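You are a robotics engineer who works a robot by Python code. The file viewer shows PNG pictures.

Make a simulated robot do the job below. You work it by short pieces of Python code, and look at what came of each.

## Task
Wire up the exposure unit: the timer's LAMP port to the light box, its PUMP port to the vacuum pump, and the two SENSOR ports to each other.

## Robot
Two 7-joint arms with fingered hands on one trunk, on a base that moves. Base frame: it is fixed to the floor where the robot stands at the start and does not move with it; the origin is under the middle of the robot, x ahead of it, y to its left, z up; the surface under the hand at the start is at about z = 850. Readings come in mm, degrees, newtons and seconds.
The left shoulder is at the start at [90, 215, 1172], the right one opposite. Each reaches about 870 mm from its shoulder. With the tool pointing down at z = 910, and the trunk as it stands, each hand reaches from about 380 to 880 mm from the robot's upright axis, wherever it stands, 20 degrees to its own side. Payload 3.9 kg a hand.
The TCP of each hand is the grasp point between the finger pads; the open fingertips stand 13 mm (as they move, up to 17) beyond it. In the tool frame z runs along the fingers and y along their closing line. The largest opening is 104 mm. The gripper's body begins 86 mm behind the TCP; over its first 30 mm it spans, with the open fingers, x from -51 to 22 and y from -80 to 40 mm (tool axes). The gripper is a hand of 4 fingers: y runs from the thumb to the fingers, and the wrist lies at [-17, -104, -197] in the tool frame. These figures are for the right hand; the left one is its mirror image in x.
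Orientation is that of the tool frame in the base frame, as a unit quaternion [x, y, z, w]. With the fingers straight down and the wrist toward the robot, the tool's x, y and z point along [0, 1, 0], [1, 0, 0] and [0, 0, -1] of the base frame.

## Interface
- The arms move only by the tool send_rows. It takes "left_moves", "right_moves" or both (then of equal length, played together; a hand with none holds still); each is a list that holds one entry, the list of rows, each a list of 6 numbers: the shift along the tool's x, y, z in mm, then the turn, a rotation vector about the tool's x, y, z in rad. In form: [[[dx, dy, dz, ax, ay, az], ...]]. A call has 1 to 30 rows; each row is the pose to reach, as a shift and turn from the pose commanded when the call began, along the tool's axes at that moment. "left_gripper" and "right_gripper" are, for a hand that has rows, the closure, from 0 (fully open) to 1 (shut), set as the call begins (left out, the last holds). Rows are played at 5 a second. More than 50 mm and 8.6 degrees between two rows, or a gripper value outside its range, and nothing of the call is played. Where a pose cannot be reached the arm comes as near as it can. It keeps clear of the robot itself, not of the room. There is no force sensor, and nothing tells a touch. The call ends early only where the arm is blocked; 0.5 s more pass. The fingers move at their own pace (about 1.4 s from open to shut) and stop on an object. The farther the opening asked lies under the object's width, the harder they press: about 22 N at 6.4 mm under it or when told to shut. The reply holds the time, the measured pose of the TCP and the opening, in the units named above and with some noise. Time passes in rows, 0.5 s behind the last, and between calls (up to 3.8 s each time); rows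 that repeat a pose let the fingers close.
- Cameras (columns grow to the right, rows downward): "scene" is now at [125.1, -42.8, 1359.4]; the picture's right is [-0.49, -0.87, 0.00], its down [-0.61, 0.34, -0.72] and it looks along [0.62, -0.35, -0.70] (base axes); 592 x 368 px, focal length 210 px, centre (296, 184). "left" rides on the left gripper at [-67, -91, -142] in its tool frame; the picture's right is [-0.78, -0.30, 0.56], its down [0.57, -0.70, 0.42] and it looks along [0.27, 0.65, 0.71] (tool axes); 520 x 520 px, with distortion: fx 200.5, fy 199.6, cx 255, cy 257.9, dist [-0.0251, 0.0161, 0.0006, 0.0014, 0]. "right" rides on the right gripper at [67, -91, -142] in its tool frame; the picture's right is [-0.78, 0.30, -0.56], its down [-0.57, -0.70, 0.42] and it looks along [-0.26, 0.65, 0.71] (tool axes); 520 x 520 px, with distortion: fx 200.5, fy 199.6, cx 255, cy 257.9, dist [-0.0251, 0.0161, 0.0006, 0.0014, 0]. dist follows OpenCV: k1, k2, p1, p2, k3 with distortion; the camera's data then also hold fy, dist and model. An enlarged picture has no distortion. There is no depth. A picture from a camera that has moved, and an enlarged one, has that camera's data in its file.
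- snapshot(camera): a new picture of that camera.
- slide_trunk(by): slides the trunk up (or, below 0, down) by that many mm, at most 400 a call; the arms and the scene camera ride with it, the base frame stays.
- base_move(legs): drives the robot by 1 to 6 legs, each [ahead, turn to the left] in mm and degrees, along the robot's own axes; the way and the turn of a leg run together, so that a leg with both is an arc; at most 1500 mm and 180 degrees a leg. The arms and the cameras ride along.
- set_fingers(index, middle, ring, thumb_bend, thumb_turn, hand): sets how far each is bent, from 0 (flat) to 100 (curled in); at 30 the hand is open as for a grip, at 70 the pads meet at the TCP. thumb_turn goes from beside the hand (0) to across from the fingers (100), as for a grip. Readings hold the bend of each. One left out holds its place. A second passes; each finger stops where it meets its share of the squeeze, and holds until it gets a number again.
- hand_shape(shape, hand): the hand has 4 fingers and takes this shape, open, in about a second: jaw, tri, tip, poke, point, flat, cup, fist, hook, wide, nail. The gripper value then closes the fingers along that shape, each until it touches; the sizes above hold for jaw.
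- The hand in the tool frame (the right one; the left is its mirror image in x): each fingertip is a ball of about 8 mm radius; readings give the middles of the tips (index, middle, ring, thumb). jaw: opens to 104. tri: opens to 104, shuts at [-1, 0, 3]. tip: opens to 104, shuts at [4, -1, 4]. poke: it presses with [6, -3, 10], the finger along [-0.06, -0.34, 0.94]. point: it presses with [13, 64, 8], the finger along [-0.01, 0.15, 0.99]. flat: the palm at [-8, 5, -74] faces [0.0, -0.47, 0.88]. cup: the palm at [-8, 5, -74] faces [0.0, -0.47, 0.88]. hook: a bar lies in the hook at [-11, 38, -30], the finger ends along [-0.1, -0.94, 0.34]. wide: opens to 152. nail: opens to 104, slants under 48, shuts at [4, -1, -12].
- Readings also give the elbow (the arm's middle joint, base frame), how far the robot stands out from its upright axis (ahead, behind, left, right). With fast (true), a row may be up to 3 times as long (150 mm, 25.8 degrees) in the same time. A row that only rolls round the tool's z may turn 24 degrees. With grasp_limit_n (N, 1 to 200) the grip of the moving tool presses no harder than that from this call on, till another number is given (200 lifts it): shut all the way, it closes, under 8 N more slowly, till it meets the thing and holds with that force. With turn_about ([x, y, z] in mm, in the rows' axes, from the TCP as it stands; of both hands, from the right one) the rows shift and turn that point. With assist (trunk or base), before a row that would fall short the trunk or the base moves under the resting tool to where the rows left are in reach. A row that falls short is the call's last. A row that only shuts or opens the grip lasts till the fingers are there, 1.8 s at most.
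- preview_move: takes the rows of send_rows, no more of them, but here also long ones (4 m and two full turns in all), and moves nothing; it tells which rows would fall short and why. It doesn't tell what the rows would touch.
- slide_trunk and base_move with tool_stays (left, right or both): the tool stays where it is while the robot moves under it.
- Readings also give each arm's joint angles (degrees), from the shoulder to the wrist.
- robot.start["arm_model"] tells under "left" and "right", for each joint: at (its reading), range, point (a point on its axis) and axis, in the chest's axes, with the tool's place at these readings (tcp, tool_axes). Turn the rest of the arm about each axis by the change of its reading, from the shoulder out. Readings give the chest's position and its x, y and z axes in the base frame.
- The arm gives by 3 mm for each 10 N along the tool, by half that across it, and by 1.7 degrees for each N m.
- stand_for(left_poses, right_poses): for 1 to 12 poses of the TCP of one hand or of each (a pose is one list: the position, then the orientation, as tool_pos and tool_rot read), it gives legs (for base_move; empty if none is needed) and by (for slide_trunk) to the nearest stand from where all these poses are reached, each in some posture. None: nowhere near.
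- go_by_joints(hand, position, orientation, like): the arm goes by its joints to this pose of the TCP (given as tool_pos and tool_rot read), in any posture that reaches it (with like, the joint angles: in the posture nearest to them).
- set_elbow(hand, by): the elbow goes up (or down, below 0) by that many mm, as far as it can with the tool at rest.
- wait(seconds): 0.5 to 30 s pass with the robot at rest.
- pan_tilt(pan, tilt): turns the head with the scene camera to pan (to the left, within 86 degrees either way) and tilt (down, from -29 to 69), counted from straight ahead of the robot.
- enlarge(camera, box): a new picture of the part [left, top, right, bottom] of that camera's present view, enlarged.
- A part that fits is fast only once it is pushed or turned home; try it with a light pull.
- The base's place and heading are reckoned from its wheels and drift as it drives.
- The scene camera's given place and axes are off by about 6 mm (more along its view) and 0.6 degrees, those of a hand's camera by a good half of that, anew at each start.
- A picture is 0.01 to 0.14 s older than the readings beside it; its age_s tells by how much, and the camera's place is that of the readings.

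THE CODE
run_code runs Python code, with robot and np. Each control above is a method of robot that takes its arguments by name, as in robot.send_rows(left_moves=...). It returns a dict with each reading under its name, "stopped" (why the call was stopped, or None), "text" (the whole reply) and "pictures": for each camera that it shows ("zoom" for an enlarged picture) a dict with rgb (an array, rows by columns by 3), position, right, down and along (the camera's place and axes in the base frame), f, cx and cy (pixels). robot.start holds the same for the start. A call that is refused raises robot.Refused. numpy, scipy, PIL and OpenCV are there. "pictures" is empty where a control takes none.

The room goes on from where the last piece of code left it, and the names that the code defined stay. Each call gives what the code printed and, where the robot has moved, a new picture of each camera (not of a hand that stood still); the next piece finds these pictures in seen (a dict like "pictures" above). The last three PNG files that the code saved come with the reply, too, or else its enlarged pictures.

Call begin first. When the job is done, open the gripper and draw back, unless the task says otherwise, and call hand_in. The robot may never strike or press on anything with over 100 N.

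Request:
begin()

```text
The code runs in /workdir/runs/start0.
clock: 0.0
left_tool_pos: [606.4, -40.4, 1174.0]
left_tool_rot: [0.707, 0.707, 0.0, 0.0]
left_gripper_width: 103.5
left_shape: jaw
left_bend: [30.0, 30.0, 30.0, 30.0, 98.0]
left_fingertips: [[-11.9, 59.4, 2.4], [11.4, 59.3, 3.2], [34.4, 60.0, -0.1], [0.2, -59.6, 2.0]]
left_joint angles: [104.7, 39.6, -63.3, 72.5, -106.2, 89.3, -125.8]
left_elbow: [356.0, 271.9, 1276.5]
right_tool_pos: [410.2, -449.1, 1154.7]
right_tool_rot: [0.707, 0.707, 0.0, 0.0]
right_gripper_width: 103.7
right_shape: jaw
right_bend: [30.0, 30.0, 30.0, 30.0, 98.0]
right_fingertips: [[12.5, 58.7, 3.2], [-11.2, 60.3, 4.0], [-35.1, 59.0, 0.4], [-0.1, -59.4, 1.6]]
right_joint angles: [7.7, 66.6, 44.6, 126.2, 79.1, -112.2, 21.4]
right_elbow: [117.5, -496.4, 1057.3]
trunk travel left (down, up): [-600.0, 340.0]
robot x, y, heading: [2.4, -0.7, 0.2]
stands out: [682.0, 235.0, 345.0, 568.0]
chest position: [1.2, -0.1, 1147.4]
chest axes: [[1.0, 0.0, -0.0002], [0.0, 1.0, 0.0001], [0.0002, -0.0001, 1.0]]
head pan, tilt: [-29.7, 44.2]
at 0 s; pictures: scene, right, left
```

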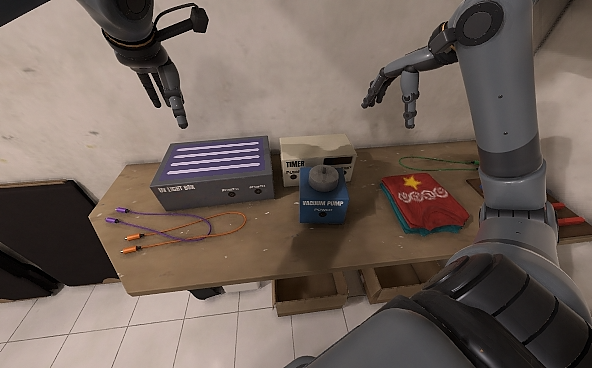

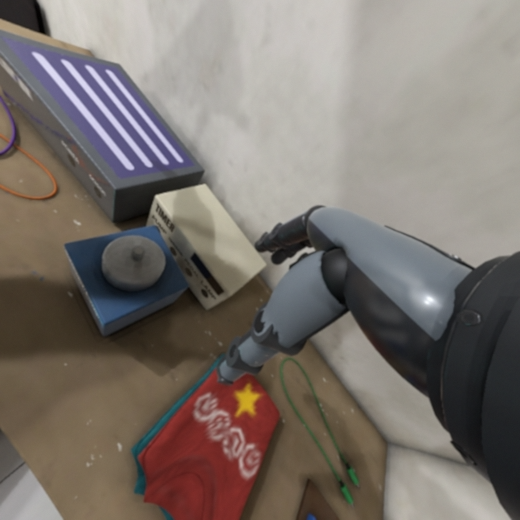

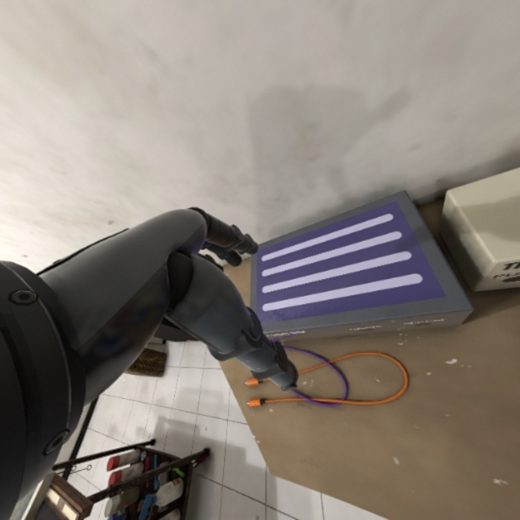

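```python
import numpy as np, cv2
from PIL import Image
print(robot.start.keys())
print(robot.start['arm_model'])
p=robot.start['pictures']['scene']
print({k:v for k,v in p.items() if k!='rgb'})
r=robot.enlarge(camera='scene',box=[140,120,380,260]); Image.fromarray(r['pictures']['zoom']['rgb']).save('a.png'); print(r['text'])
r=robot.enlarge(camera='scene',box=[90,180,260,280]); Image.fromarray(r['pictures']['zoom']['rgb']).save('b.png')
r=robot.enlarge(camera='scene',box=[270,130,370,230]); Image.fromarray(r['pictures']['zoom']['rgb']).save('c.png')
print({k:v for k,v in r['pictures']['zoom'].items() if k!='rgb'})
```

```text
dict_keys(['stopped', 'text', 'clock', 'left_tool_pos', 'left_tool_rot', 'left_gripper_width', 'left_shape', 'left_bend', 'left_fingertips', 'left_joint angles', 'left_elbow', 'right_tool_pos', 'right_tool_rot', 'right_gripper_width', 'right_shape', 'right_bend', 'right_fingertips', 'right_joint angles', 'right_elbow', 'trunk travel left (down, up)', 'robot x, y, heading', 'stands out', 'chest position', 'chest axes', 'head pan, tilt', 'pictures', 'arm_model'])
{'left': {'at': [104.67, 39.55, -63.33, 72.45, -106.22, 89.29, -125.83], 'range': [[-66.0, 170.0], [-23.0, 147.0], [-147.0, 147.0], [2.0, 144.0], [-164.0, 164.0], [-115.0, 115.0], [-172.0, 172.0]], 'point': [[69.8, 153.7, 0.1], [89.7, 215.6, 24.6], [167.3, 241.1, 53.8], [354.8, 272.6, 129.4], [430.0, 201.0, 174.1], [500.3, -22.9, 223.5], [533.4, -22.9, 179.5]], 'axis': [[0.0001, -0.9554, -0.2954], [-0.2534, -0.2857, 0.9242], [-0.8946, -0.2943, -0.3363], [0.3917, -0.154, -0.9071], [-0.4749, 0.8106, -0.3427], [0.6473, 0.5855, 0.488], [-0.602, 0.0001, 0.7985]], 'slides': [False, False, False, False, False, False, False], 'tcp': [604.7, -39.7, 26.9], 'tool_axes': [[-0.0001, 1.0, -0.0002], [1.0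, 0.0001, 0.0002], [0.0002, -0.0002, -1.0]]}, 'right': {'at': [7.68, 66.58, 44.6, 126.24, 79.07, -112.25, 21.41], 'range': [[-66.0, 170.0], [-23.0, 147.0], [-147.0, 147.0], [2.0, 144.0], [-164.0, 164.0], [-115.0, 115.0], [-172.0, 172.0]], 'point': [[69.8, -153.4, 0.1], [72.5, -222.8, 0.3], [80.1, -302.3, -33.7], [116.6, -495.2, -91.2], [180.1, -484.8, 1.8], [304.7, -463.8, 205.6], [337.8, -463.8, 161.7]], 'axis': [[-0.0001, -0.9553, 0.2957], [-0.991, -0.0395, -0.1278], [0.0871, -0.9159, -0.3918], [-0.7681, -0.3121, 0.559], [0.4602, 0.3379, 0.821], [0.2914, -0.931, 0.2199], [0.602, -0.0002, -0.7985]], 'slides': [False, False, False, False, False, False, False], 'tcp': [409.1, -447.0, 9.1], 'tool_axes': [[0.0001, 1.0, -0.0001], [1.0, -0.0001, 0.0002], [0.0002, -0.0001, -1.0]]}}
{'position': array([ 125.1,  -42.8, 1359.4]), 'right': array([-0.4948, -0.869 ,  0.    ]), 'down': array([-0.6056,  0.3449, -0.7171]), 'along': array([ 0.6232, -0.3548, -0.6969]), 'f': 209.5, 'cx': 296.0, 'cy': 184.0, 'age_s': 0.027}
2.47 times; it has an f, cx and cy of its own
{'position': array([ 125.1,  -42.8, 1359.4]), 'right': array([-0.4948, -0.869 ,  0.    ]), 'down': array([-0.6056,  0.3449, -0.7171]), 'along': array([ 0.6232, -0.3548, -0.6969]), 'f': 771.0, 'cx': 207.7, 'cy': 198.7, 'age_s': 0.027}
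at 0 s; pictures: a.png, b.png, c.png
```

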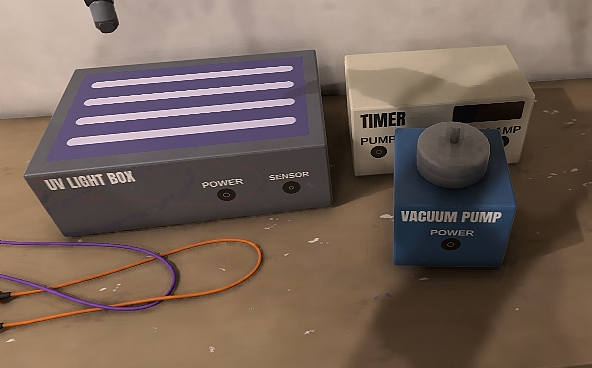

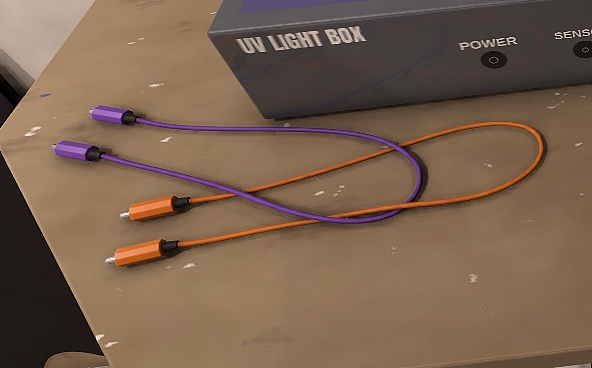

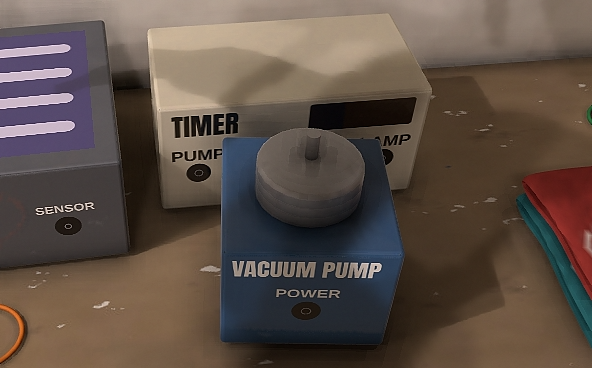

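```python
from scipy.spatial.transform import Rotation as Rot
np.set_printoptions(precision=1,suppress=True,linewidth=160)
def ray(p,u,v):
    if 'dist' in p and p['dist'] is not None and np.any(np.array(p['dist'])!=0):
        K=np.array([[p['f'],0,p['cx']],[0,p.get('fy',p['f']),p['cy']],[0,0,1.]])
        x,y=cv2.undistortPoints(np.array([[[u,v]]],float),K,np.array(p['dist'],float))[0,0]
    else:
        x=(u-p['cx'])/p['f']; y=(v-p['cy'])/p.get('fy',p['f'])
    d=np.array(p['along'])+x*np.array(p['right'])+y*np.array(p['down'])
    return np.array(p['position'],float), d/np.linalg.norm(d)
def onz(p,u,v,z=850):
    o,d=ray(p,u,v); return o+d*(z-o[2])/d[2]
def proj(p,X):
    d=np.array(X,float)-np.array(p['position']); z=d@p['along']; x=d@p['right']/z; y=d@p['down']/z
    if 'dist' in p and p['dist'] is not None:
        k1,k2,p1,p2,k3=p['dist']; r2=x*x+y*y; c=1+k1*r2+k2*r2*r2+k3*r2**3
        x,y=x*c+2*p1*x*y+p2*(r2+2*x*x), y*c+p1*(r2+2*y*y)+2*p2*x*y
    return np.array([p['cx']+p['f']*x,p['cy']+p.get('fy',p['f'])*y])
def tri(obs):
    A=np.zeros((3,3));b=np.zeros(3)
    rs=[ray(*o) for o in obs]
    for o,d in rs:
        M=np.eye(3)-np.outer(d,d);A+=M;b+=M@o
    X=np.linalg.solve(A,b)
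    return X,[round(float(np.linalg.norm(np.cross(X-o,d))),1) for o,d in rs]
S0=robot.start['pictures']['scene'];R0=robot.start['pictures']['right'];L0=robot.start['pictures']['left']
print({k:v for k,v in R0.items() if k!='rgb'})
for n,uv in dict(tFL=(130,294),tL=(89,217),tBL=(128,165),tFR=(480,252),tBR=(480,141),lbFL=(166,211),lbFR=(274,198),puFL=(300,223),puFR=(343,223),tiFL=(284,187),tiFR=(351,181),pp1=(122,210),pp2=(112,220),op1=(134,237),op2=(130,250),g1=(400,160),g2=(475,165)).items():
    print(n,onz(S0,*uv))
r=robot.enlarge(camera='right',box=[50,170,290,350]); Image.fromarray(r['pictures']['zoom']['rgb']).save('a.png'); print(r['text'])
r=robot.enlarge(camera='right',box=[250,340,430,520]); Image.fromarray(r['pictures']['zoom']['rgb']).save('b.png')
r=robot.enlarge(camera='scene',box=[370,120,592,260]); Image.fromarray(r['pictures']['zoom']['rgb']).save('c.png')
```

```text
{'position': array([ 317.3, -379.4, 1298. ]), 'right': array([ 0.3, -0.8,  0.6]), 'down': array([-0.7, -0.6, -0.4]), 'along': array([ 0.6, -0.3, -0.7]), 'f': 200.5, 'cx': 255.0, 'cy': 257.9, 'fy': 199.6, 'dist': array([-0.,  0.,  0.,  0.,  0.]), 'model': 'radial', 'age_s': 0.039}
tFL [456.  201.5 850. ]
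tL [764.6 308.3 850. ]
tBL [991.7 207.7 850. ]
tFR [ 120.7 -594.1  850. ]
tBR [  415.1 -1144.4   850. ]
lbFL [675.1 104.9 850. ]
lbFR [ 559.2 -207.3  850. ]
puFL [ 432.4 -231.2  850. ]
puFR [ 370.1 -340.7  850. ]
tiFL [ 588.2 -259.   850. ]
tiFR [ 497.5 -478.9  850. ]
pp1 [746.7 222.8 850. ]
pp2 [717.5 247.7 850. ]
op1 [619.6 191.8 850. ]
op2 [580.2 201.4 850. ]
g1 [ 495.5 -727.   850. ]
g2 [ 331.  -952.6  850. ]
2.14 times; it has an f, cx and cy of its own
at 0 s; pictures: a.png, b.png, c.png
```

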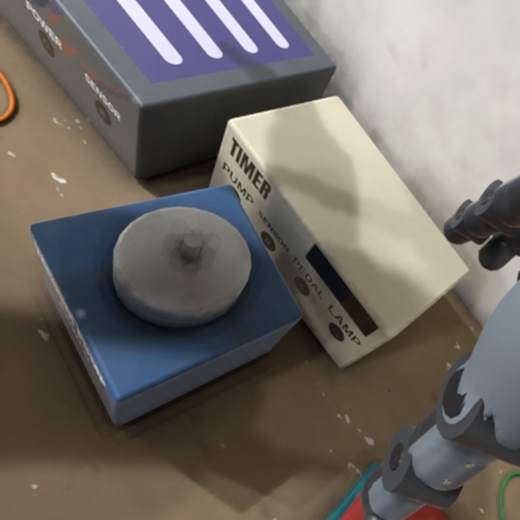

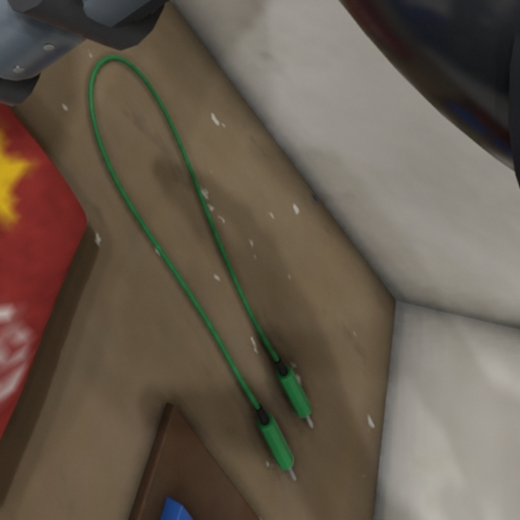

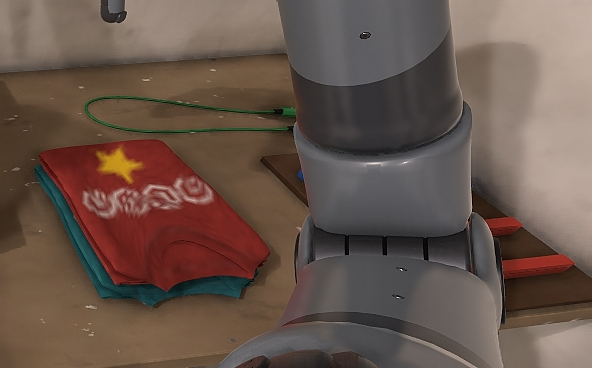

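```python
ims=[]
for pan,tilt in [(35,55),(-75,50),(0,69)]:
    r=robot.pan_tilt(pan=pan,tilt=tilt)
    p=r['pictures']['scene']; ims.append(p)
Image.fromarray(ims[0]['rgb']).save('a.png');Image.fromarray(ims[1]['rgb']).save('b.png');Image.fromarray(ims[2]['rgb']).save('c.png')
r=robot.pan_tilt(pan=-20,tilt=44)
print(r['text'])
```

```text
Traceback (most recent call last):
  File "code3", line 5, in <module>
    p=r['pictures']['scene']; ims.append(p)
      ~~~~~~~~~~~~~^^^^^^^^^
KeyError: 'scene'
at 2 s; pictures: scene
```

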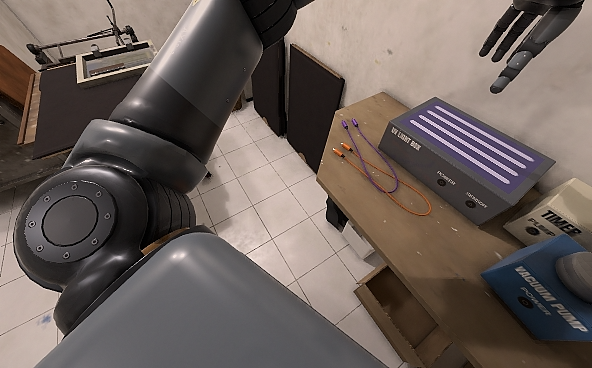

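```python
def snap(c): return robot.snapshot(camera=c)['pictures'][c]
def zoom(c,box): return robot.enlarge(camera=c,box=[int(round(v)) for v in box])['pictures']['zoom']
def save(p,n): Image.fromarray(p['rgb'] if isinstance(p,dict) else p).save(n)
ims=[snap('scene')]
for pan,tilt in [(-80,50),(80,30),(-20,66)]:
    r=robot.pan_tilt(pan=pan,tilt=tilt)
    ims.append(snap('scene'))
save(ims[1],'a.png');save(ims[2],'b.png');save(ims[3],'c.png')
r=robot.pan_tilt(pan=-15,tilt=44)
print(r['text'])
```

```text
clock: 10.4
left_tool_pos: [606.3, -40.4, 1174.1]
left_tool_rot: [0.707, 0.707, 0.0, 0.0]
left_gripper_width: 103.5
left_shape: jaw
left_bend: [30.0, 30.0, 30.0, 30.0, 98.0]
left_fingertips: [[-11.9, 59.4, 2.4], [11.4, 59.3, 3.2], [34.4, 60.0, -0.1], [0.2, -59.6, 2.0]]
left_joint angles: [104.7, 39.6, -63.3, 72.5, -106.2, 89.3, -125.8]
left_elbow: [356.0, 271.9, 1276.5]
right_tool_pos: [410.1, -449.2, 1154.7]
right_tool_rot: [0.707, 0.707, 0.0, 0.0]
right_gripper_width: 103.7
right_shape: jaw
right_bend: [30.0, 30.0, 30.0, 30.0, 98.0]
right_fingertips: [[12.5, 58.7, 3.2], [-11.2, 60.3, 4.0], [-35.1, 59.0, 0.4], [-0.1, -59.4, 1.6]]
right_joint angles: [7.7, 66.6, 44.6, 126.2, 79.1, -112.2, 21.4]
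right_elbow: [117.5, -496.4, 1057.3]
trunk travel left (down, up): [-600.0, 340.0]
robot x, y, heading: [2.4, -0.7, 0.2]
stands out: [682.0, 235.0, 345.0, 568.0]
chest position: [1.2, -0.1, 1147.4]
chest axes: [[1.0, 0.0, -0.0002], [0.0, 1.0, 0.0002], [0.0002, -0.0002, 1.0]]
head pan, tilt: [-15.1, 44.1]
at 10 s; pictures: scene, a.png, b.png, c.png
```

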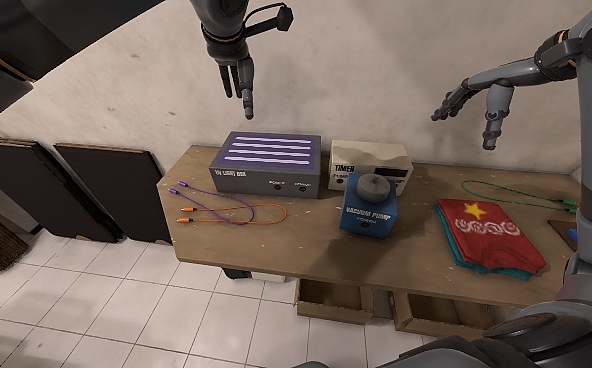

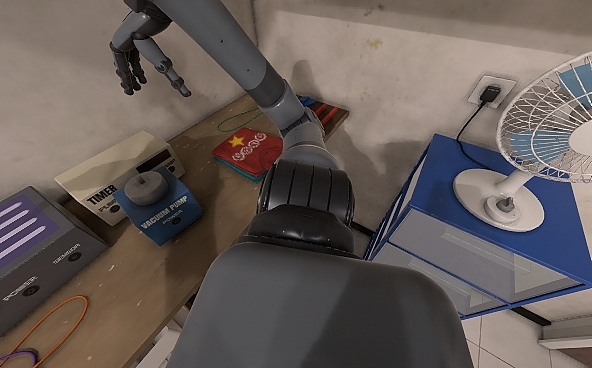

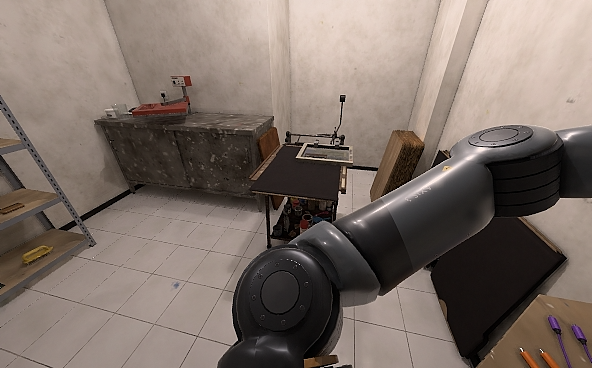

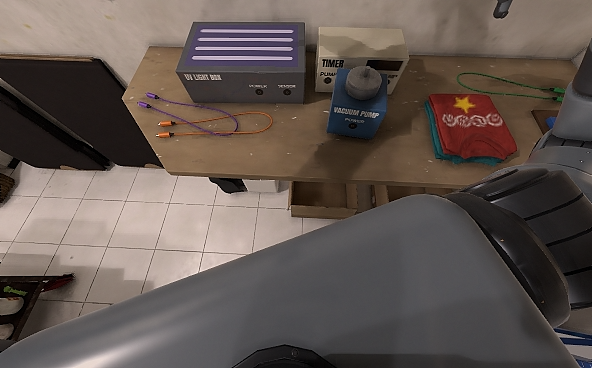

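```python
def grid(p,step=50,scale=2):
    im=cv2.resize(p['rgb'],None,fx=scale,fy=scale,interpolation=cv2.INTER_CUBIC).copy()
    h,w=p['rgb'].shape[:2]
    for x in range(0,w,step):
        cv2.line(im,(x*scale,0),(x*scale,8),(255,255,0),1); cv2.putText(im,str(x),(x*scale+2,20),0,0.4,(255,255,0),1)
    for y in range(0,h,step):
        cv2.line(im,(0,y*scale),(8,y*scale),(255,255,0),1); cv2.putText(im,str(y),(10,y*scale+4),0,0.4,(255,255,0),1)
    return im
Z1=zoom('scene',[255,130,425,245]); Z2=zoom('right',[55,165,275,345]); Z3=zoom('left',[340,160,520,340])
save(grid(Z1),'a.png');save(grid(Z2),'b.png');save(grid(Z3),'c.png')
print(Z1['rgb'].shape,Z2['rgb'].shape)
```

```text
(368, 592, 3) (520, 520, 3)
at 10 s; pictures: a.png, b.png, c.png
```

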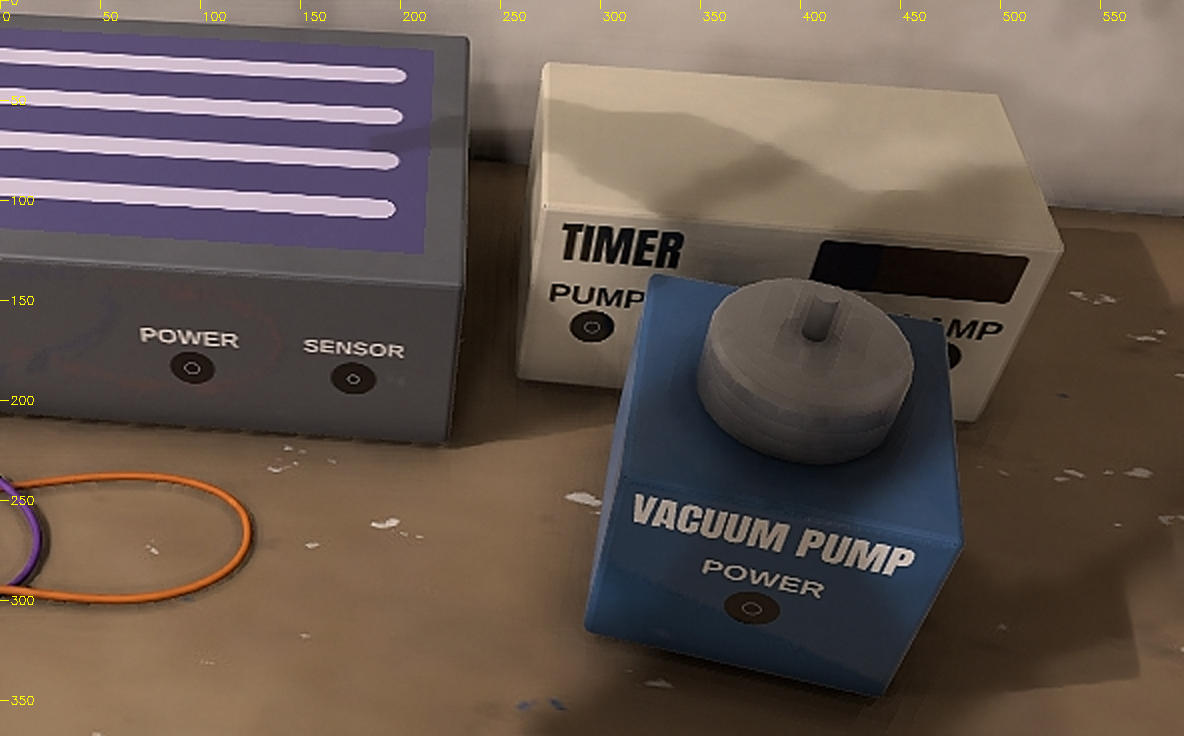

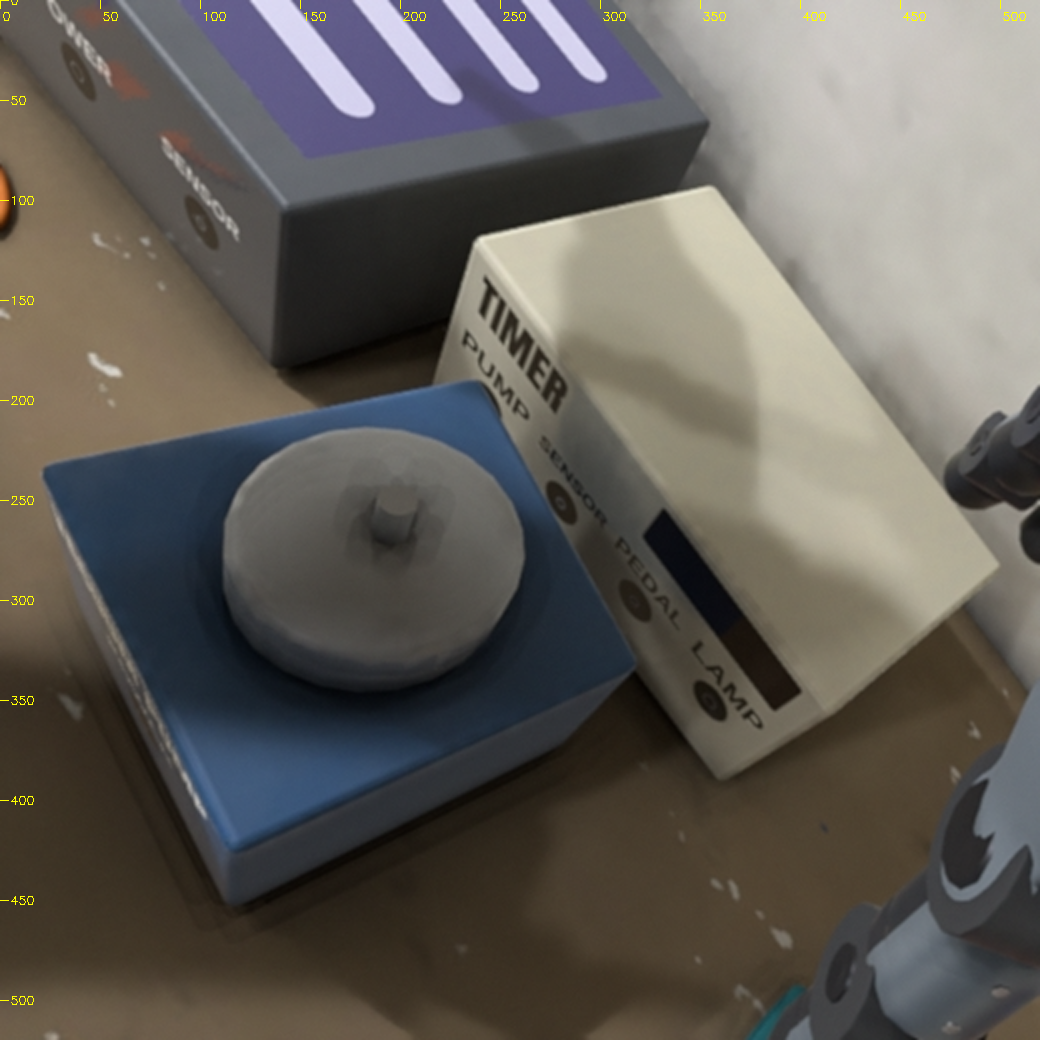

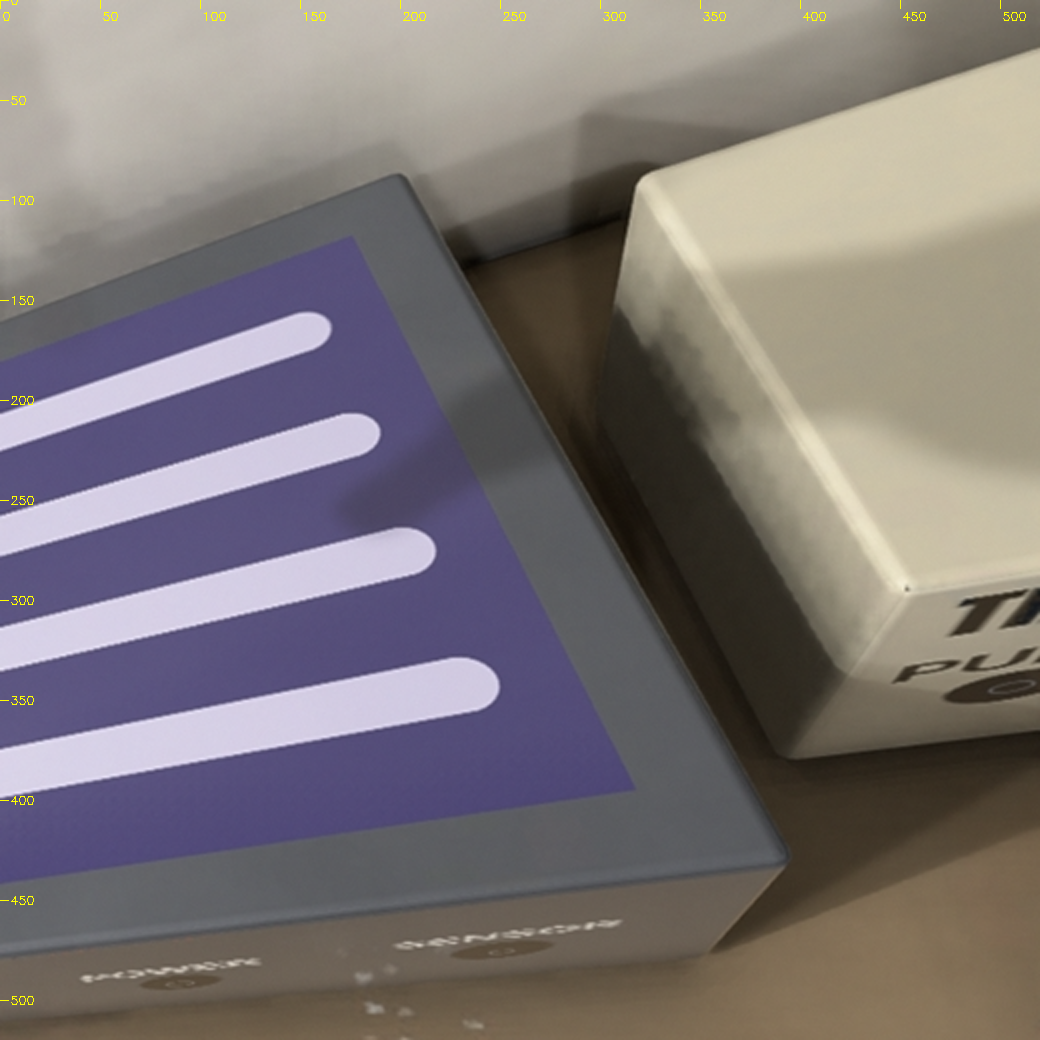

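```python
TH=np.radians(-22.8)
A=np.array([np.cos(TH),np.sin(TH),0]);B=np.array([-np.sin(TH),np.cos(TH),0]);Zu=np.array([0,0,1.])
MT=np.array([A,B,Zu])
def T(X): return MT@np.array(X,float)
def W(t): return MT.T@np.array(t,float)
pts={
'ti_TFL':[(Z1,545,207),(Z2,478,238),(Z3,906,589)],
'ti_TBL':[(Z1,545,63),(Z2,712,186),(Z3,645,175)],
'ti_TBR':[(Z1,998,95),(Z2,998,567)],
'ti_TFR':[(Z1,1062,246),(Z2,826,712)],
'ti_BFR':[(Z1,975,421),(Z2,724,780)],
'ti_BFL':[(Z1,517,380),(Z3,790,758)],
'lb_TFR':[(Z1,463,285),(Z2,284,211),(Z3,788,860)],
'lb_TBR':[(Z1,469,38),(Z2,709,122),(Z3,402,174)],
'lb_BFR':[(Z1,447,443),(Z2,277,367),(Z3,712,953)],
'lb_pow':[(Z1,192,368),(Z2,79,72),(Z3,180,984)],
'lb_sen':[(Z1,353,379),(Z2,201,223),(Z3,502,951)],
'ti_pump':[(Z1,592,327),(Z3,1013,686)],
'pu_TFL':[(Z1,620,478),(Z2,43,469)],
'pu_TFR':[(Z1,962,544),(Z2,232,850)],
'pu_TBL':[(Z1,651,275),(Z2,481,380)],
'pu_TBR':[(Z1,940,323),(Z2,636,664)],
'pu_BFR':[(Z1,881,697),(Z2,233,906)],
'knob':[(Z1,821,299),(Z2,397,497)],
'speck':[(Z1,385,523),(Z2,105,366),(Z3,374,1008)],
'speck2':[(Z1,1140,473),(Z2,782,937)],
}
for k,v in pts.items():
    X,e=tri([(p,u/2,w/2) for p,u,w in v]); print(k,X,T(X),e)
```

```text
ti_TFL [ 586.9 -263.7  971.1] [643.3 -15.6 971.1] [6.2, 4.0, 5.0]
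ti_TBL [ 703.3 -312.3  971.4] [769.4 -15.3 971.4] [7.3, 3.9, 5.6]
ti_TBR [ 632.1 -541.5  952.8] [ 792.6 -254.3  952.8] [1.5, 1.5]
ti_TFR [ 506.4 -487.   957. ] [ 655.6 -252.8  957. ] [1.1, 1.1]
ti_BFR [ 509.5 -491.5  832.6] [ 660.2 -255.7  832.6] [0.7, 0.7]
ti_BFL [ 584.4 -262.7  853.9] [640.5 -15.7 853.9] [5.5, 5.5]
lb_TFR [ 552.8 -210.8  961.1] [591.3  19.9 961.1] [4.7, 2.3, 4.3]
lb_TBR [ 754.6 -287.1  960.9] [806.9  27.7 960.9] [6.6, 4.5, 4.6]
lb_BFR [ 552.8 -211.6  855.1] [591.6  19.1 855.1] [5.4, 4.0, 4.9]
lb_pow [597.1 -90.3 896. ] [585.4 148.2 896. ] [3.4, 2.8, 3.4]
lb_sen [ 568.7 -165.2  896.7] [588.3  68.1 896.7] [4.4, 2.7, 4.2]
ti_pump [ 570.4 -292.1  898.3] [639.  -48.2 898.3] [5.2, 5.2]
pu_TFL [ 434.1 -230.9  951.9] [489.7 -44.7 951.9] [0.6, 0.6]
pu_TFR [ 369.  -342.6  952.2] [ 472.9 -172.9  952.2] [1.9, 1.9]
pu_TBL [ 549.3 -298.5  948.6] [622.1 -62.3 948.6] [1.5, 1.5]
pu_TBR [ 484.5 -411.2  946.4] [ 606.  -191.4  946.4] [0.8, 0.8]
pu_BFR [ 369.  -344.4  843.4] [ 473.6 -174.5  843.4] [1.9, 1.9]
knob [ 460.3 -318.8 1005.2] [ 547.9 -115.5 1005.2] [0.5, 0.5]
speck [ 556.6 -152.9  800.4] [572.3  74.7 800.4] [23.5, 18.6, 26.8]
speck2 [ 457.9 -556.3  828.3] [ 637.6 -335.4  828.3] [1.4, 1.4]
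at 10 s; pictures: none, as the robot has not moved
```

```python
ST={}
def upd(r):
    for k,v in r.items():
        if k not in('pictures','text'): ST[k]=v
    if r.get('stopped'): print('STOPPED:',r['stopped'])
    return r
upd(robot.wait(seconds=0.5))
def pose(h): return np.array(ST[h+'_tool_pos'],float),Rot.from_quat(ST[h+'_tool_rot']).as_matrix()
def rows(h,rr,g=None,**kw):
    a={h+'_moves':[[[float(x) for x in r] for r in rr]]}
    if g is not None: a[h+'_gripper']=float(g)
    return upd(robot.send_rows(**a,**kw))
def grip(h,g,n=1,**kw): return rows(h,[[0]*6]*n,g,**kw)
for sh in ['tri','tip','nail']:
    upd(robot.hand_shape(shape=sh,hand='left'))
    print(sh,'open',ST['left_fingertips'],ST['left_bend'],ST['left_gripper_width'])
    for g in (0.6,0.85):
        r=grip('left',g)
        print(sh,g,ST['left_fingertips'],ST['left_bend'],ST['left_gripper_width'])
    save(zoom('scene',[170,0,340,125]),sh+'.png')
print(r['text'])
print(r['pictures'].keys())
```

```text
tri open [[-11.9, 59.4, 2.4], [11.4, 59.3, 3.2], [30.3, -7.5, -47.7], [0.2, -59.6, 2.0]] [30.0, 30.0, 92.0, 30.0, 98.0] 103.6
tri 0.6 [[-9.0, 28.6, 4.1], [11.1, 28.4, 3.9], [29.9, -7.1, -54.5], [-0.4, -28.6, 3.0]] [54.0, 54.0, 95.0, 55.0, 100.0] 40.0
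tri 0.85 [[-7.2, 13.7, 2.4], [11.0, 14.0, 3.1], [30.3, -6.4, -54.2], [0.1, -13.9, 1.6]] [66.0, 66.0, 95.0, 64.0, 100.0] 15.9
tip open [[-12.2, 56.3, 2.6], [11.4, -4.6, -41.6], [30.1, -7.3, -54.2], [0.5, -58.8, 2.5]] [31.0, 90.0, 95.0, 30.0, 98.0] 103.1
tip 0.6 [[-9.3, 27.4, 3.9], [11.2, -4.7, -45.9], [30.1, -7.3, -54.2], [0.0, -29.4, 2.5]] [54.0, 93.0, 95.0, 54.0, 100.0] 40.7
tip 0.85 [[-6.8, 8.1, 2.1], [11.1, -2.4, -47.8], [30.5, -6.8, -56.1], [-1.0, -10.3, 1.8]] [71.0, 94.0, 96.0, 64.0, 100.0] 14.7
nail open [[-12.3, 56.5, 4.3], [10.9, -2.7, -46.0], [30.2, -8.0, -54.0], [-0.4, -58.5, 1.8]] [32.0, 93.0, 95.0, 31.0, 98.0] 101.6
nail 0.6 [[-9.8, 28.2, -12.1], [10.9, -2.7, -46.0], [30.2, -8.0, -54.0], [-1.3, -29.3, -12.8]] [64.0, 93.0, 95.0, 43.0, 100.0] 41.4
nail 0.85 [[-8.5, 13.4, -12.5], [10.9, -2.7, -46.0], [30.2, -8.0, -54.0], [-0.5, -15.7, -13.8]] [73.0, 93.0, 95.0, 50.0, 100.0] 16.1
clock: 23.2
left_tool_pos: [606.3, -40.4, 1174.1]
left_tool_rot: [0.707, 0.707, 0.0, 0.0]
left_gripper_width: 16.1
left_shape: nail
left_bend: [73.0, 93.0, 95.0, 50.0, 100.0]
left_fingertips: [[-8.5, 13.4, -12.5], [10.9, -2.7, -46.0], [30.2, -8.0, -54.0], [-0.5, -15.7, -13.8]]
left_joint angles: [104.7, 39.6, -63.3, 72.4, -106.2, 89.3, -125.8]
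left_elbow: [356.0, 271.9, 1276.5]
right_tool_pos: [410.1, -449.1, 1154.7]
right_tool_rot: [0.707, 0.707, 0.0, 0.0]
right_gripper_width: 103.7
right_shape: jaw
right_bend: [30.0, 30.0, 30.0, 30.0, 98.0]
right_fingertips: [[12.5, 58.7, 3.2], [-11.2, 60.3, 4.0], [-35.1, 59.0, 0.4], [-0.1, -59.4, 1.6]]
right_joint angles: [7.7, 66.6, 44.6, 126.2, 79.1, -112.2, 21.4]
right_elbow: [117.5, -496.4, 1057.3]
left joints allow a turn about the tool's z of: [40.0, -70.0]
trunk travel left (down, up): [-600.0, 340.0]
robot x, y, heading: [2.4, -0.7, 0.2]
stands out: [663.0, 235.0, 345.0, 568.0]
chest position: [1.2, -0.1, 1147.4]
chest axes: [[1.0, 0.0, -0.0001], [0.0, 1.0, 0.0002], [0.0001, -0.0002, 1.0]]
head pan, tilt: [-15.1, 44.1]
dict_keys([])
at 23 s; pictures: scene, left, tri.png, tip.png, nail.png
```

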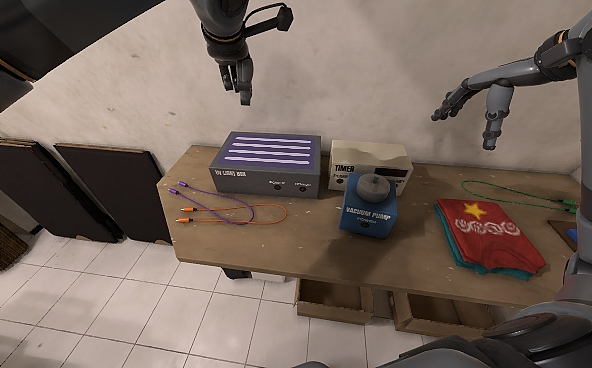

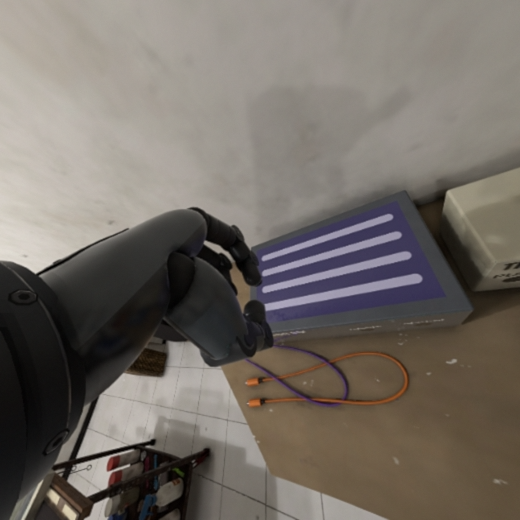

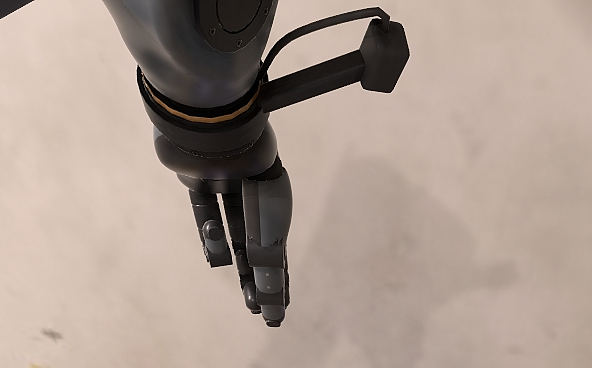

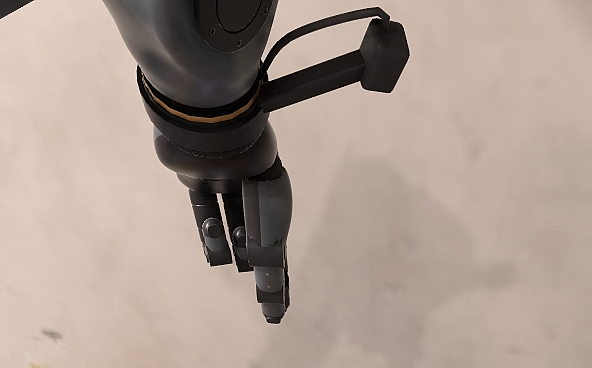

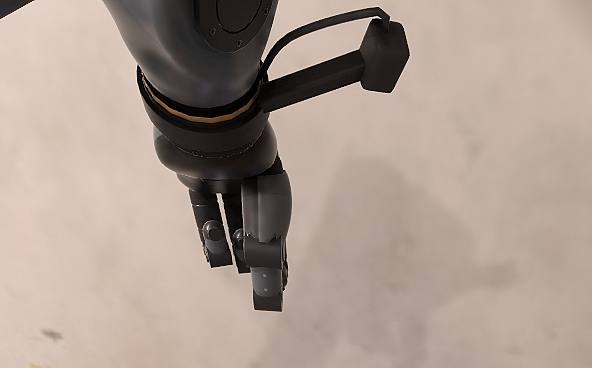

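```python
from scipy.optimize import least_squares
AM=robot.start['arm_model']
def fk_chest(h,q):
    m=AM[h]; R=np.eye(3); t=np.zeros(3); P=[]
    for i in range(7):
        ax=np.array(m['axis'][i]);ax=ax/np.linalg.norm(ax); pt=np.array(m['point'][i])
        P.append(R@pt+t)
        Ri=Rot.from_rotvec(ax*np.radians(q[i]-m['at'][i])).as_matrix()
        t=R@(pt-Ri@pt)+t; R=R@Ri
    return R@np.array(m['tcp'])+t, R@np.array(m['tool_axes']).T, P
def chest(): return np.array(ST['chest position'],float),np.array(ST['chest axes'],float).T
def fk(h,q,ch=None):
    c,Rc=ch or chest(); p,R,P=fk_chest(h,q); return c+Rc@p,Rc@R,[c+Rc@x for x in P]
def ik(h,p,R,q0,ch=None,wq=0.02):
    rg=np.array(AM[h]['range']); q0=np.clip(np.array(q0,float),rg[:,0]+1,rg[:,1]-1)
    def f(q):
        pp,RR,_=fk(h,q,ch)
        return np.r_[pp-p,Rot.from_matrix(RR@R.T).as_rotvec()*300,(q-q0)*wq]
    s=least_squares(f,q0,bounds=(rg[:,0],rg[:,1]),max_nfev=60)
    return s.x,np.linalg.norm(s.fun[:6])
def margin(h,q):
    rg=np.array(AM[h]['range']); return float(np.min(np.minimum(q-rg[:,0],rg[:,1]-q)))
def ik_all(h,p,R,ch=None,n=14,seed=0):
    rs=np.random.RandomState(seed); rg=np.array(AM[h]['range']); out=[]
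    for i in range(n):
        q0=rg[:,0]+(rg[:,1]-rg[:,0])*(0.15+0.7*rs.rand(7))
        q,e=ik(h,p,R,q0,ch)
        if e<1.5: out.append((margin(h,q),q,fk(h,q,ch)[2][3]))
    out.sort(key=lambda x:-x[0]); return out
def Rdown(yaw,tilt=0,roll=0):
    # yaw: heading of tool y in the table frame (0: fingers toward the wall); tilt about tool y; roll about tool x
    y=W([np.cos(np.radians(yaw)),np.sin(np.radians(yaw)),0]); z=np.array([0,0,-1.]); x=np.cross(y,z)
    return np.array([x,y,z]).T@Rot.from_euler('y',tilt,degrees=True).as_matrix()@Rot.from_euler('x',roll,degrees=True).as_matrix()
def quat(R): return [float(v) for v in Rot.from_matrix(R).as_quat()]
def mkrows(p0,R0,p1,R1,step=40,ang=7):
    d=R0.T@(p1-p0); rv=Rot.from_matrix(R0.T@R1).as_rotvec()
    n=int(max(1,np.ceil(np.linalg.norm(d)/step),np.ceil(np.degrees(np.linalg.norm(rv))/ang)))
    return [list(np.r_[d,rv]*(i+1)/n) for i in range(n)]
def show(h):
    p,R=pose(h); print(h,'T',T(p),'x',np.round(T(R[:,0]),3).tolist(),'z',np.round(T(R[:,2]),3).tolist(),'w',ST[h+'_gripper_width'],'q',ST[h+'_joint angles'],'elbT',T(ST[h+'_elbow']))
def move(h,p,R=None,step=40,ang=7,g=None,fix=1,**kw):
    p=np.array(p,float)
    if R is None: R=pose(h)[1]
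    for it in range(1+fix):
        p0,R0=pose(h)
        if it and np.linalg.norm(p-p0)<0.3 and Rot.from_matrix(R0.T@R).magnitude()<0.003: break
        if it and np.linalg.norm(p-p0)>15: print('far off',p-p0); return False
        rr=mkrows(p0,R0,p,R,step,ang)
        while len(rr)>30:
            r=rows(h,rr[:30],g,**kw)
            if r['stopped']: return False
            p0,R0=pose(h); rr=mkrows(p0,R0,p,R,step,ang)
        r=rows(h,rr,g,**kw)
        if r['stopped']: return False
    return True
def preview(h,p,R):
    p0,R0=pose(h); rr=mkrows(p0,R0,np.array(p,float),R,60,10)
    return robot.preview_move(**{h+'_moves':[[[float(x) for x in r] for r in rr]]})['text']
for h in('left','right'): print(fk(h,ST[h+'_joint angles'])[0],pose(h)[0])
for name,h,t,yaw in [('pickL','left',(520,450,860),0),('insA_L','left',(560,110,896),-90),('insA_L2','left',(620,-100,896),-90),('insB_L','left',(560,110,896),90),('insA_R','right',(620,-150,896),90),('insB_R','right',(620,-150,896),-90)]:
    o=ik_all(h,W(t),Rdown(yaw))
    print(name)
    for m,q,e in o[:3]: print('  ',round(m),q,T(e))
```

```text
[ 606.2  -39.4 1174.9] [ 606.3  -40.4 1174.1]
[ 410.5 -447.1 1156.6] [ 410.1 -449.1 1154.7]
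pickL
   46 [ 31.8  43.3 -27.3  98.   45.6 -68.   13.5] [ 72.3 458.5 982. ]
   46 [ 32.1  44.  -28.1  98.1  46.1 -67.5  14. ] [ 71.6 460.7 984.7]
   46 [ 33.   46.  -30.1  98.3  47.4 -66.   15.4] [ 69.9 467.  992.6]
insA_L
   45 [ 85.3  22.5 -90.   50.7 -42.7  65.4  97.1] [ 265.4  352.2 1141.8]
   45 [  90.9   23.1 -101.6   52.9  -29.7   61.5   93. ] [ 267.9  349.2 1166.5]
   43 [ 77.8  20.  -73.3  48.4 -60.6  71.6 101.1] [ 261.7  349.1 1108.2]
insA_L2
insB_L
   18 [ 113.5   -4.5 -121.3   41.6  -66.6   89.2  -55.1] [ 283.2  188.  1221.4]
   12 [  98.3    2.3  -93.2   66.2   82.9 -103.1  148.4] [ 291.1  238.1 1175.5]
   6 [  91.    -1.   -73.6   42.8 -123.   108.7  -56.4] [ 290.1  231.4 1145. ]
insA_R
   54 [ 34.1  92.1 -52.3  84.2 -43.9  60.8  96.9] [ 336.  -405.2 1163.7]
   53 [ 30.5  90.7 -47.   83.7 -46.4  62.   98.1] [ 334.9 -406.2 1155.5]
   51 [ 60.1  96.4 -85.9  86.9 -33.   55.5  90.4] [ 342.2 -396.  1201.9]
insB_R
   20 [  96.2   73.9 -111.2   88.4  -93.8   94.7  -38.1] [ 418.6 -290.6 1244.6]
   13 [  83.2   75.8  -93.2   88.9 -101.3  101.5  -39. ] [ 417.6 -307.6 1211.7]
   4 [  39.5  -15.3   31.8   88.1  -69.2 -110.6   76.5] [297.3 -25.4 939.4]
at 23 s; pictures: none, as the robot has not moved
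```

```python
for n,uv in dict(c1=(435,134),c2=(411,205),c3=(515,303),fan=(500,195)).items():
    print(n,[T(onz(ims[1],*uv,z=z)) for z in (600,800)])
print('cab foot',T(onz(ims[1],365,258,0)),T(onz(ims[1],470,316,0)))
print('boxes',T(onz(ims[3],291,217,0)),T(onz(ims[3],355,218,0)),T(onz(ims[3],228,193,0)))
upd(robot.hand_shape(shape='tri',hand='left'))
r=upd(robot.base_move(legs=[[0,-23]]))
print(r['text'])
upd(robot.pan_tilt(pan=0,tilt=45))
```

```text
c1 [array([  -46.3, -1337.4,   600. ]), array([ -10. , -994.2,  800. ])]
c2 [array([ -50.6, -746.5,  600. ]), array([ -13.2, -560.6,  800. ])]
c3 [array([-419.2, -539.5,  600. ]), array([-283.6, -408.7,  800. ])]
fan [array([ -372.6, -1017.9,   600. ]), array([-249.4, -759.7,  800. ])]
cab foot [ -13.4 -715.5    0. ] [-616.3 -721.4   -0. ]
boxes [462.7  73.    0. ] [ 477.  -341.8    0. ] [608.1 512.2   0. ]
clock: 26.3
left_tool_pos: [536.1, -279.9, 1173.5]
left_tool_rot: [0.838, 0.546, -0.001, 0.0]
left_gripper_width: 100.9
left_shape: tri
left_bend: [31.0, 30.0, 95.0, 30.0, 98.0]
left_fingertips: [[-12.3, 59.8, 3.1], [11.5, 58.9, 4.7], [30.2, -8.0, -54.0], [-0.1, -59.2, 0.5]]
left_joint angles: [104.7, 39.6, -63.3, 72.6, -106.2, 89.3, -125.8]
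left_elbow: [437.5, 106.4, 1277.8]
right_tool_pos: [193.6, -574.5, 1155.0]
right_tool_rot: [0.837, 0.547, 0.0, 0.0]
right_gripper_width: 103.7
right_shape: jaw
right_bend: [30.0, 30.0, 30.0, 30.0, 98.0]
right_fingertips: [[12.5, 58.7, 3.2], [-11.2, 60.3, 4.0], [-34.6, 60.8, 0.3], [-0.1, -59.4, 1.6]]
right_joint angles: [7.7, 66.6, 44.6, 126.1, 79.1, -112.3, 21.4]
right_elbow: [-93.6, -500.0, 1056.8]
trunk travel left (down, up): [-600.0, 340.0]
robot x, y, heading: [2.4, -4.2, -23.7]
stands out: [682.0, 238.0, 344.0, 568.0]
chest position: [-0.2, -1.8, 1145.6]
chest axes: [[0.9151, -0.4033, 0.0], [0.4033, 0.9151, 0.0007], [-0.0003, -0.0007, 1.0]]
head pan, tilt: [-15.1, 44.1]
at 27 s; pictures: scene, right, left
```

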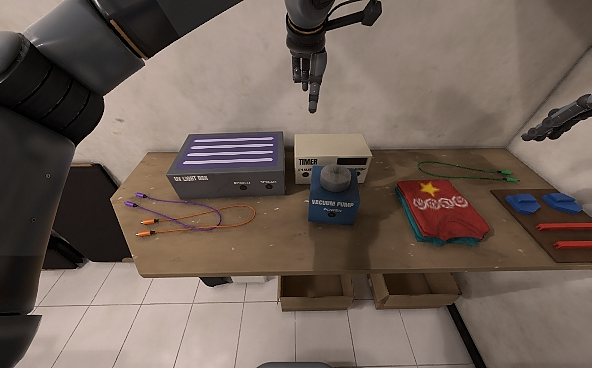

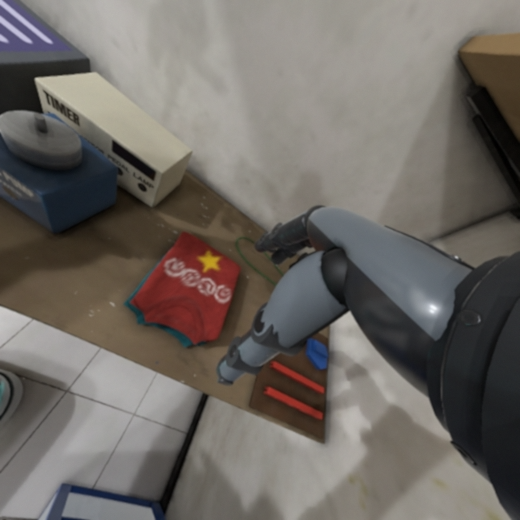

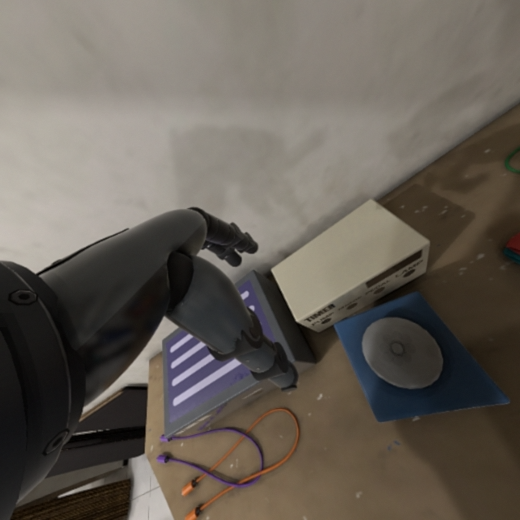

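```python
move('left',W((480,200,1170)),Rdown(0),fix=0); show('left')
tgt=W((470,400,1120)); 
q,e=ik('left',tgt,Rdown(0),[35,45,-30,100,48,-75,15]); print(q,e)
r=upd(robot.go_by_joints(hand='left',position=tgt.tolist(),orientation=quat(Rdown(0)),like=q.tolist())); show('left')
move('left',W((510,520,960)),Rdown(0)); show('left')
```

```text
left T [ 477.8  200.3 1169.5] x [0.004, 1.0, 0.002] z [0.008, 0.002, -1.0] w 100.9 q [85.3, 95.6, -49.5, 115.3, -87.2, 84.3, -135.4] elbT [ 180.7  478.6 1259.8]
[  20.7   55.3   27.1  127.    62.1 -115.    23. ] 0.009157031026588906
left T [ 469.9  398.5 1119.2] x [0.004, 1.0, 0.001] z [-0.002, 0.001, -1.0] w 100.8 q [-10.7, 83.4, 40.2, 126.7, 83.5, -86.0, 30.6] elbT [  77.4  508.3 1137.4]
left T [510.4 519.6 960.6] x [-0.006, 1.0, -0.002] z [-0.001, -0.002, -1.0] w 100.8 q [-15.0, 75.2, 23.4, 109.3, 72.9, -66.0, 11.1] elbT [  63.9  508.1 1082.1]
at 36 s; pictures: scene, left
```

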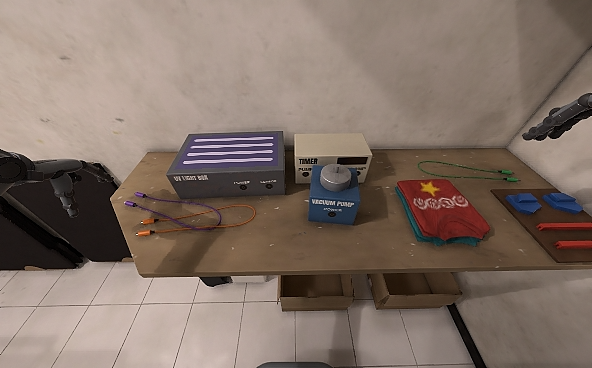

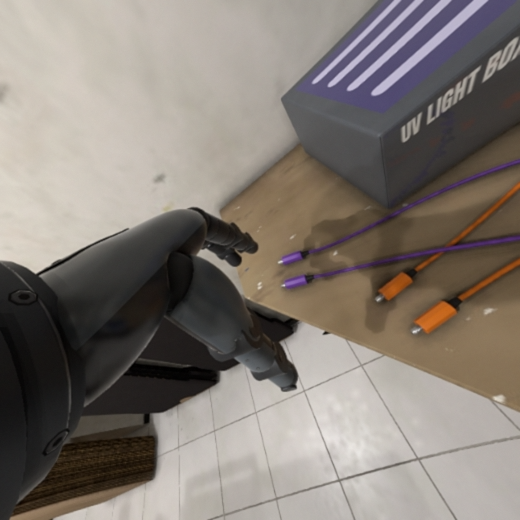

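```python
P1=zoom('left',[365,255,475,345]); P2=zoom('left',[255,225,342,312]); P3=zoom('scene',[110,185,190,245])
save(grid(P1),'a.png');save(grid(P2),'b.png');save(grid(P3),'c.png')
```

```text
at 36 s; pictures: a.png, b.png, c.png
```

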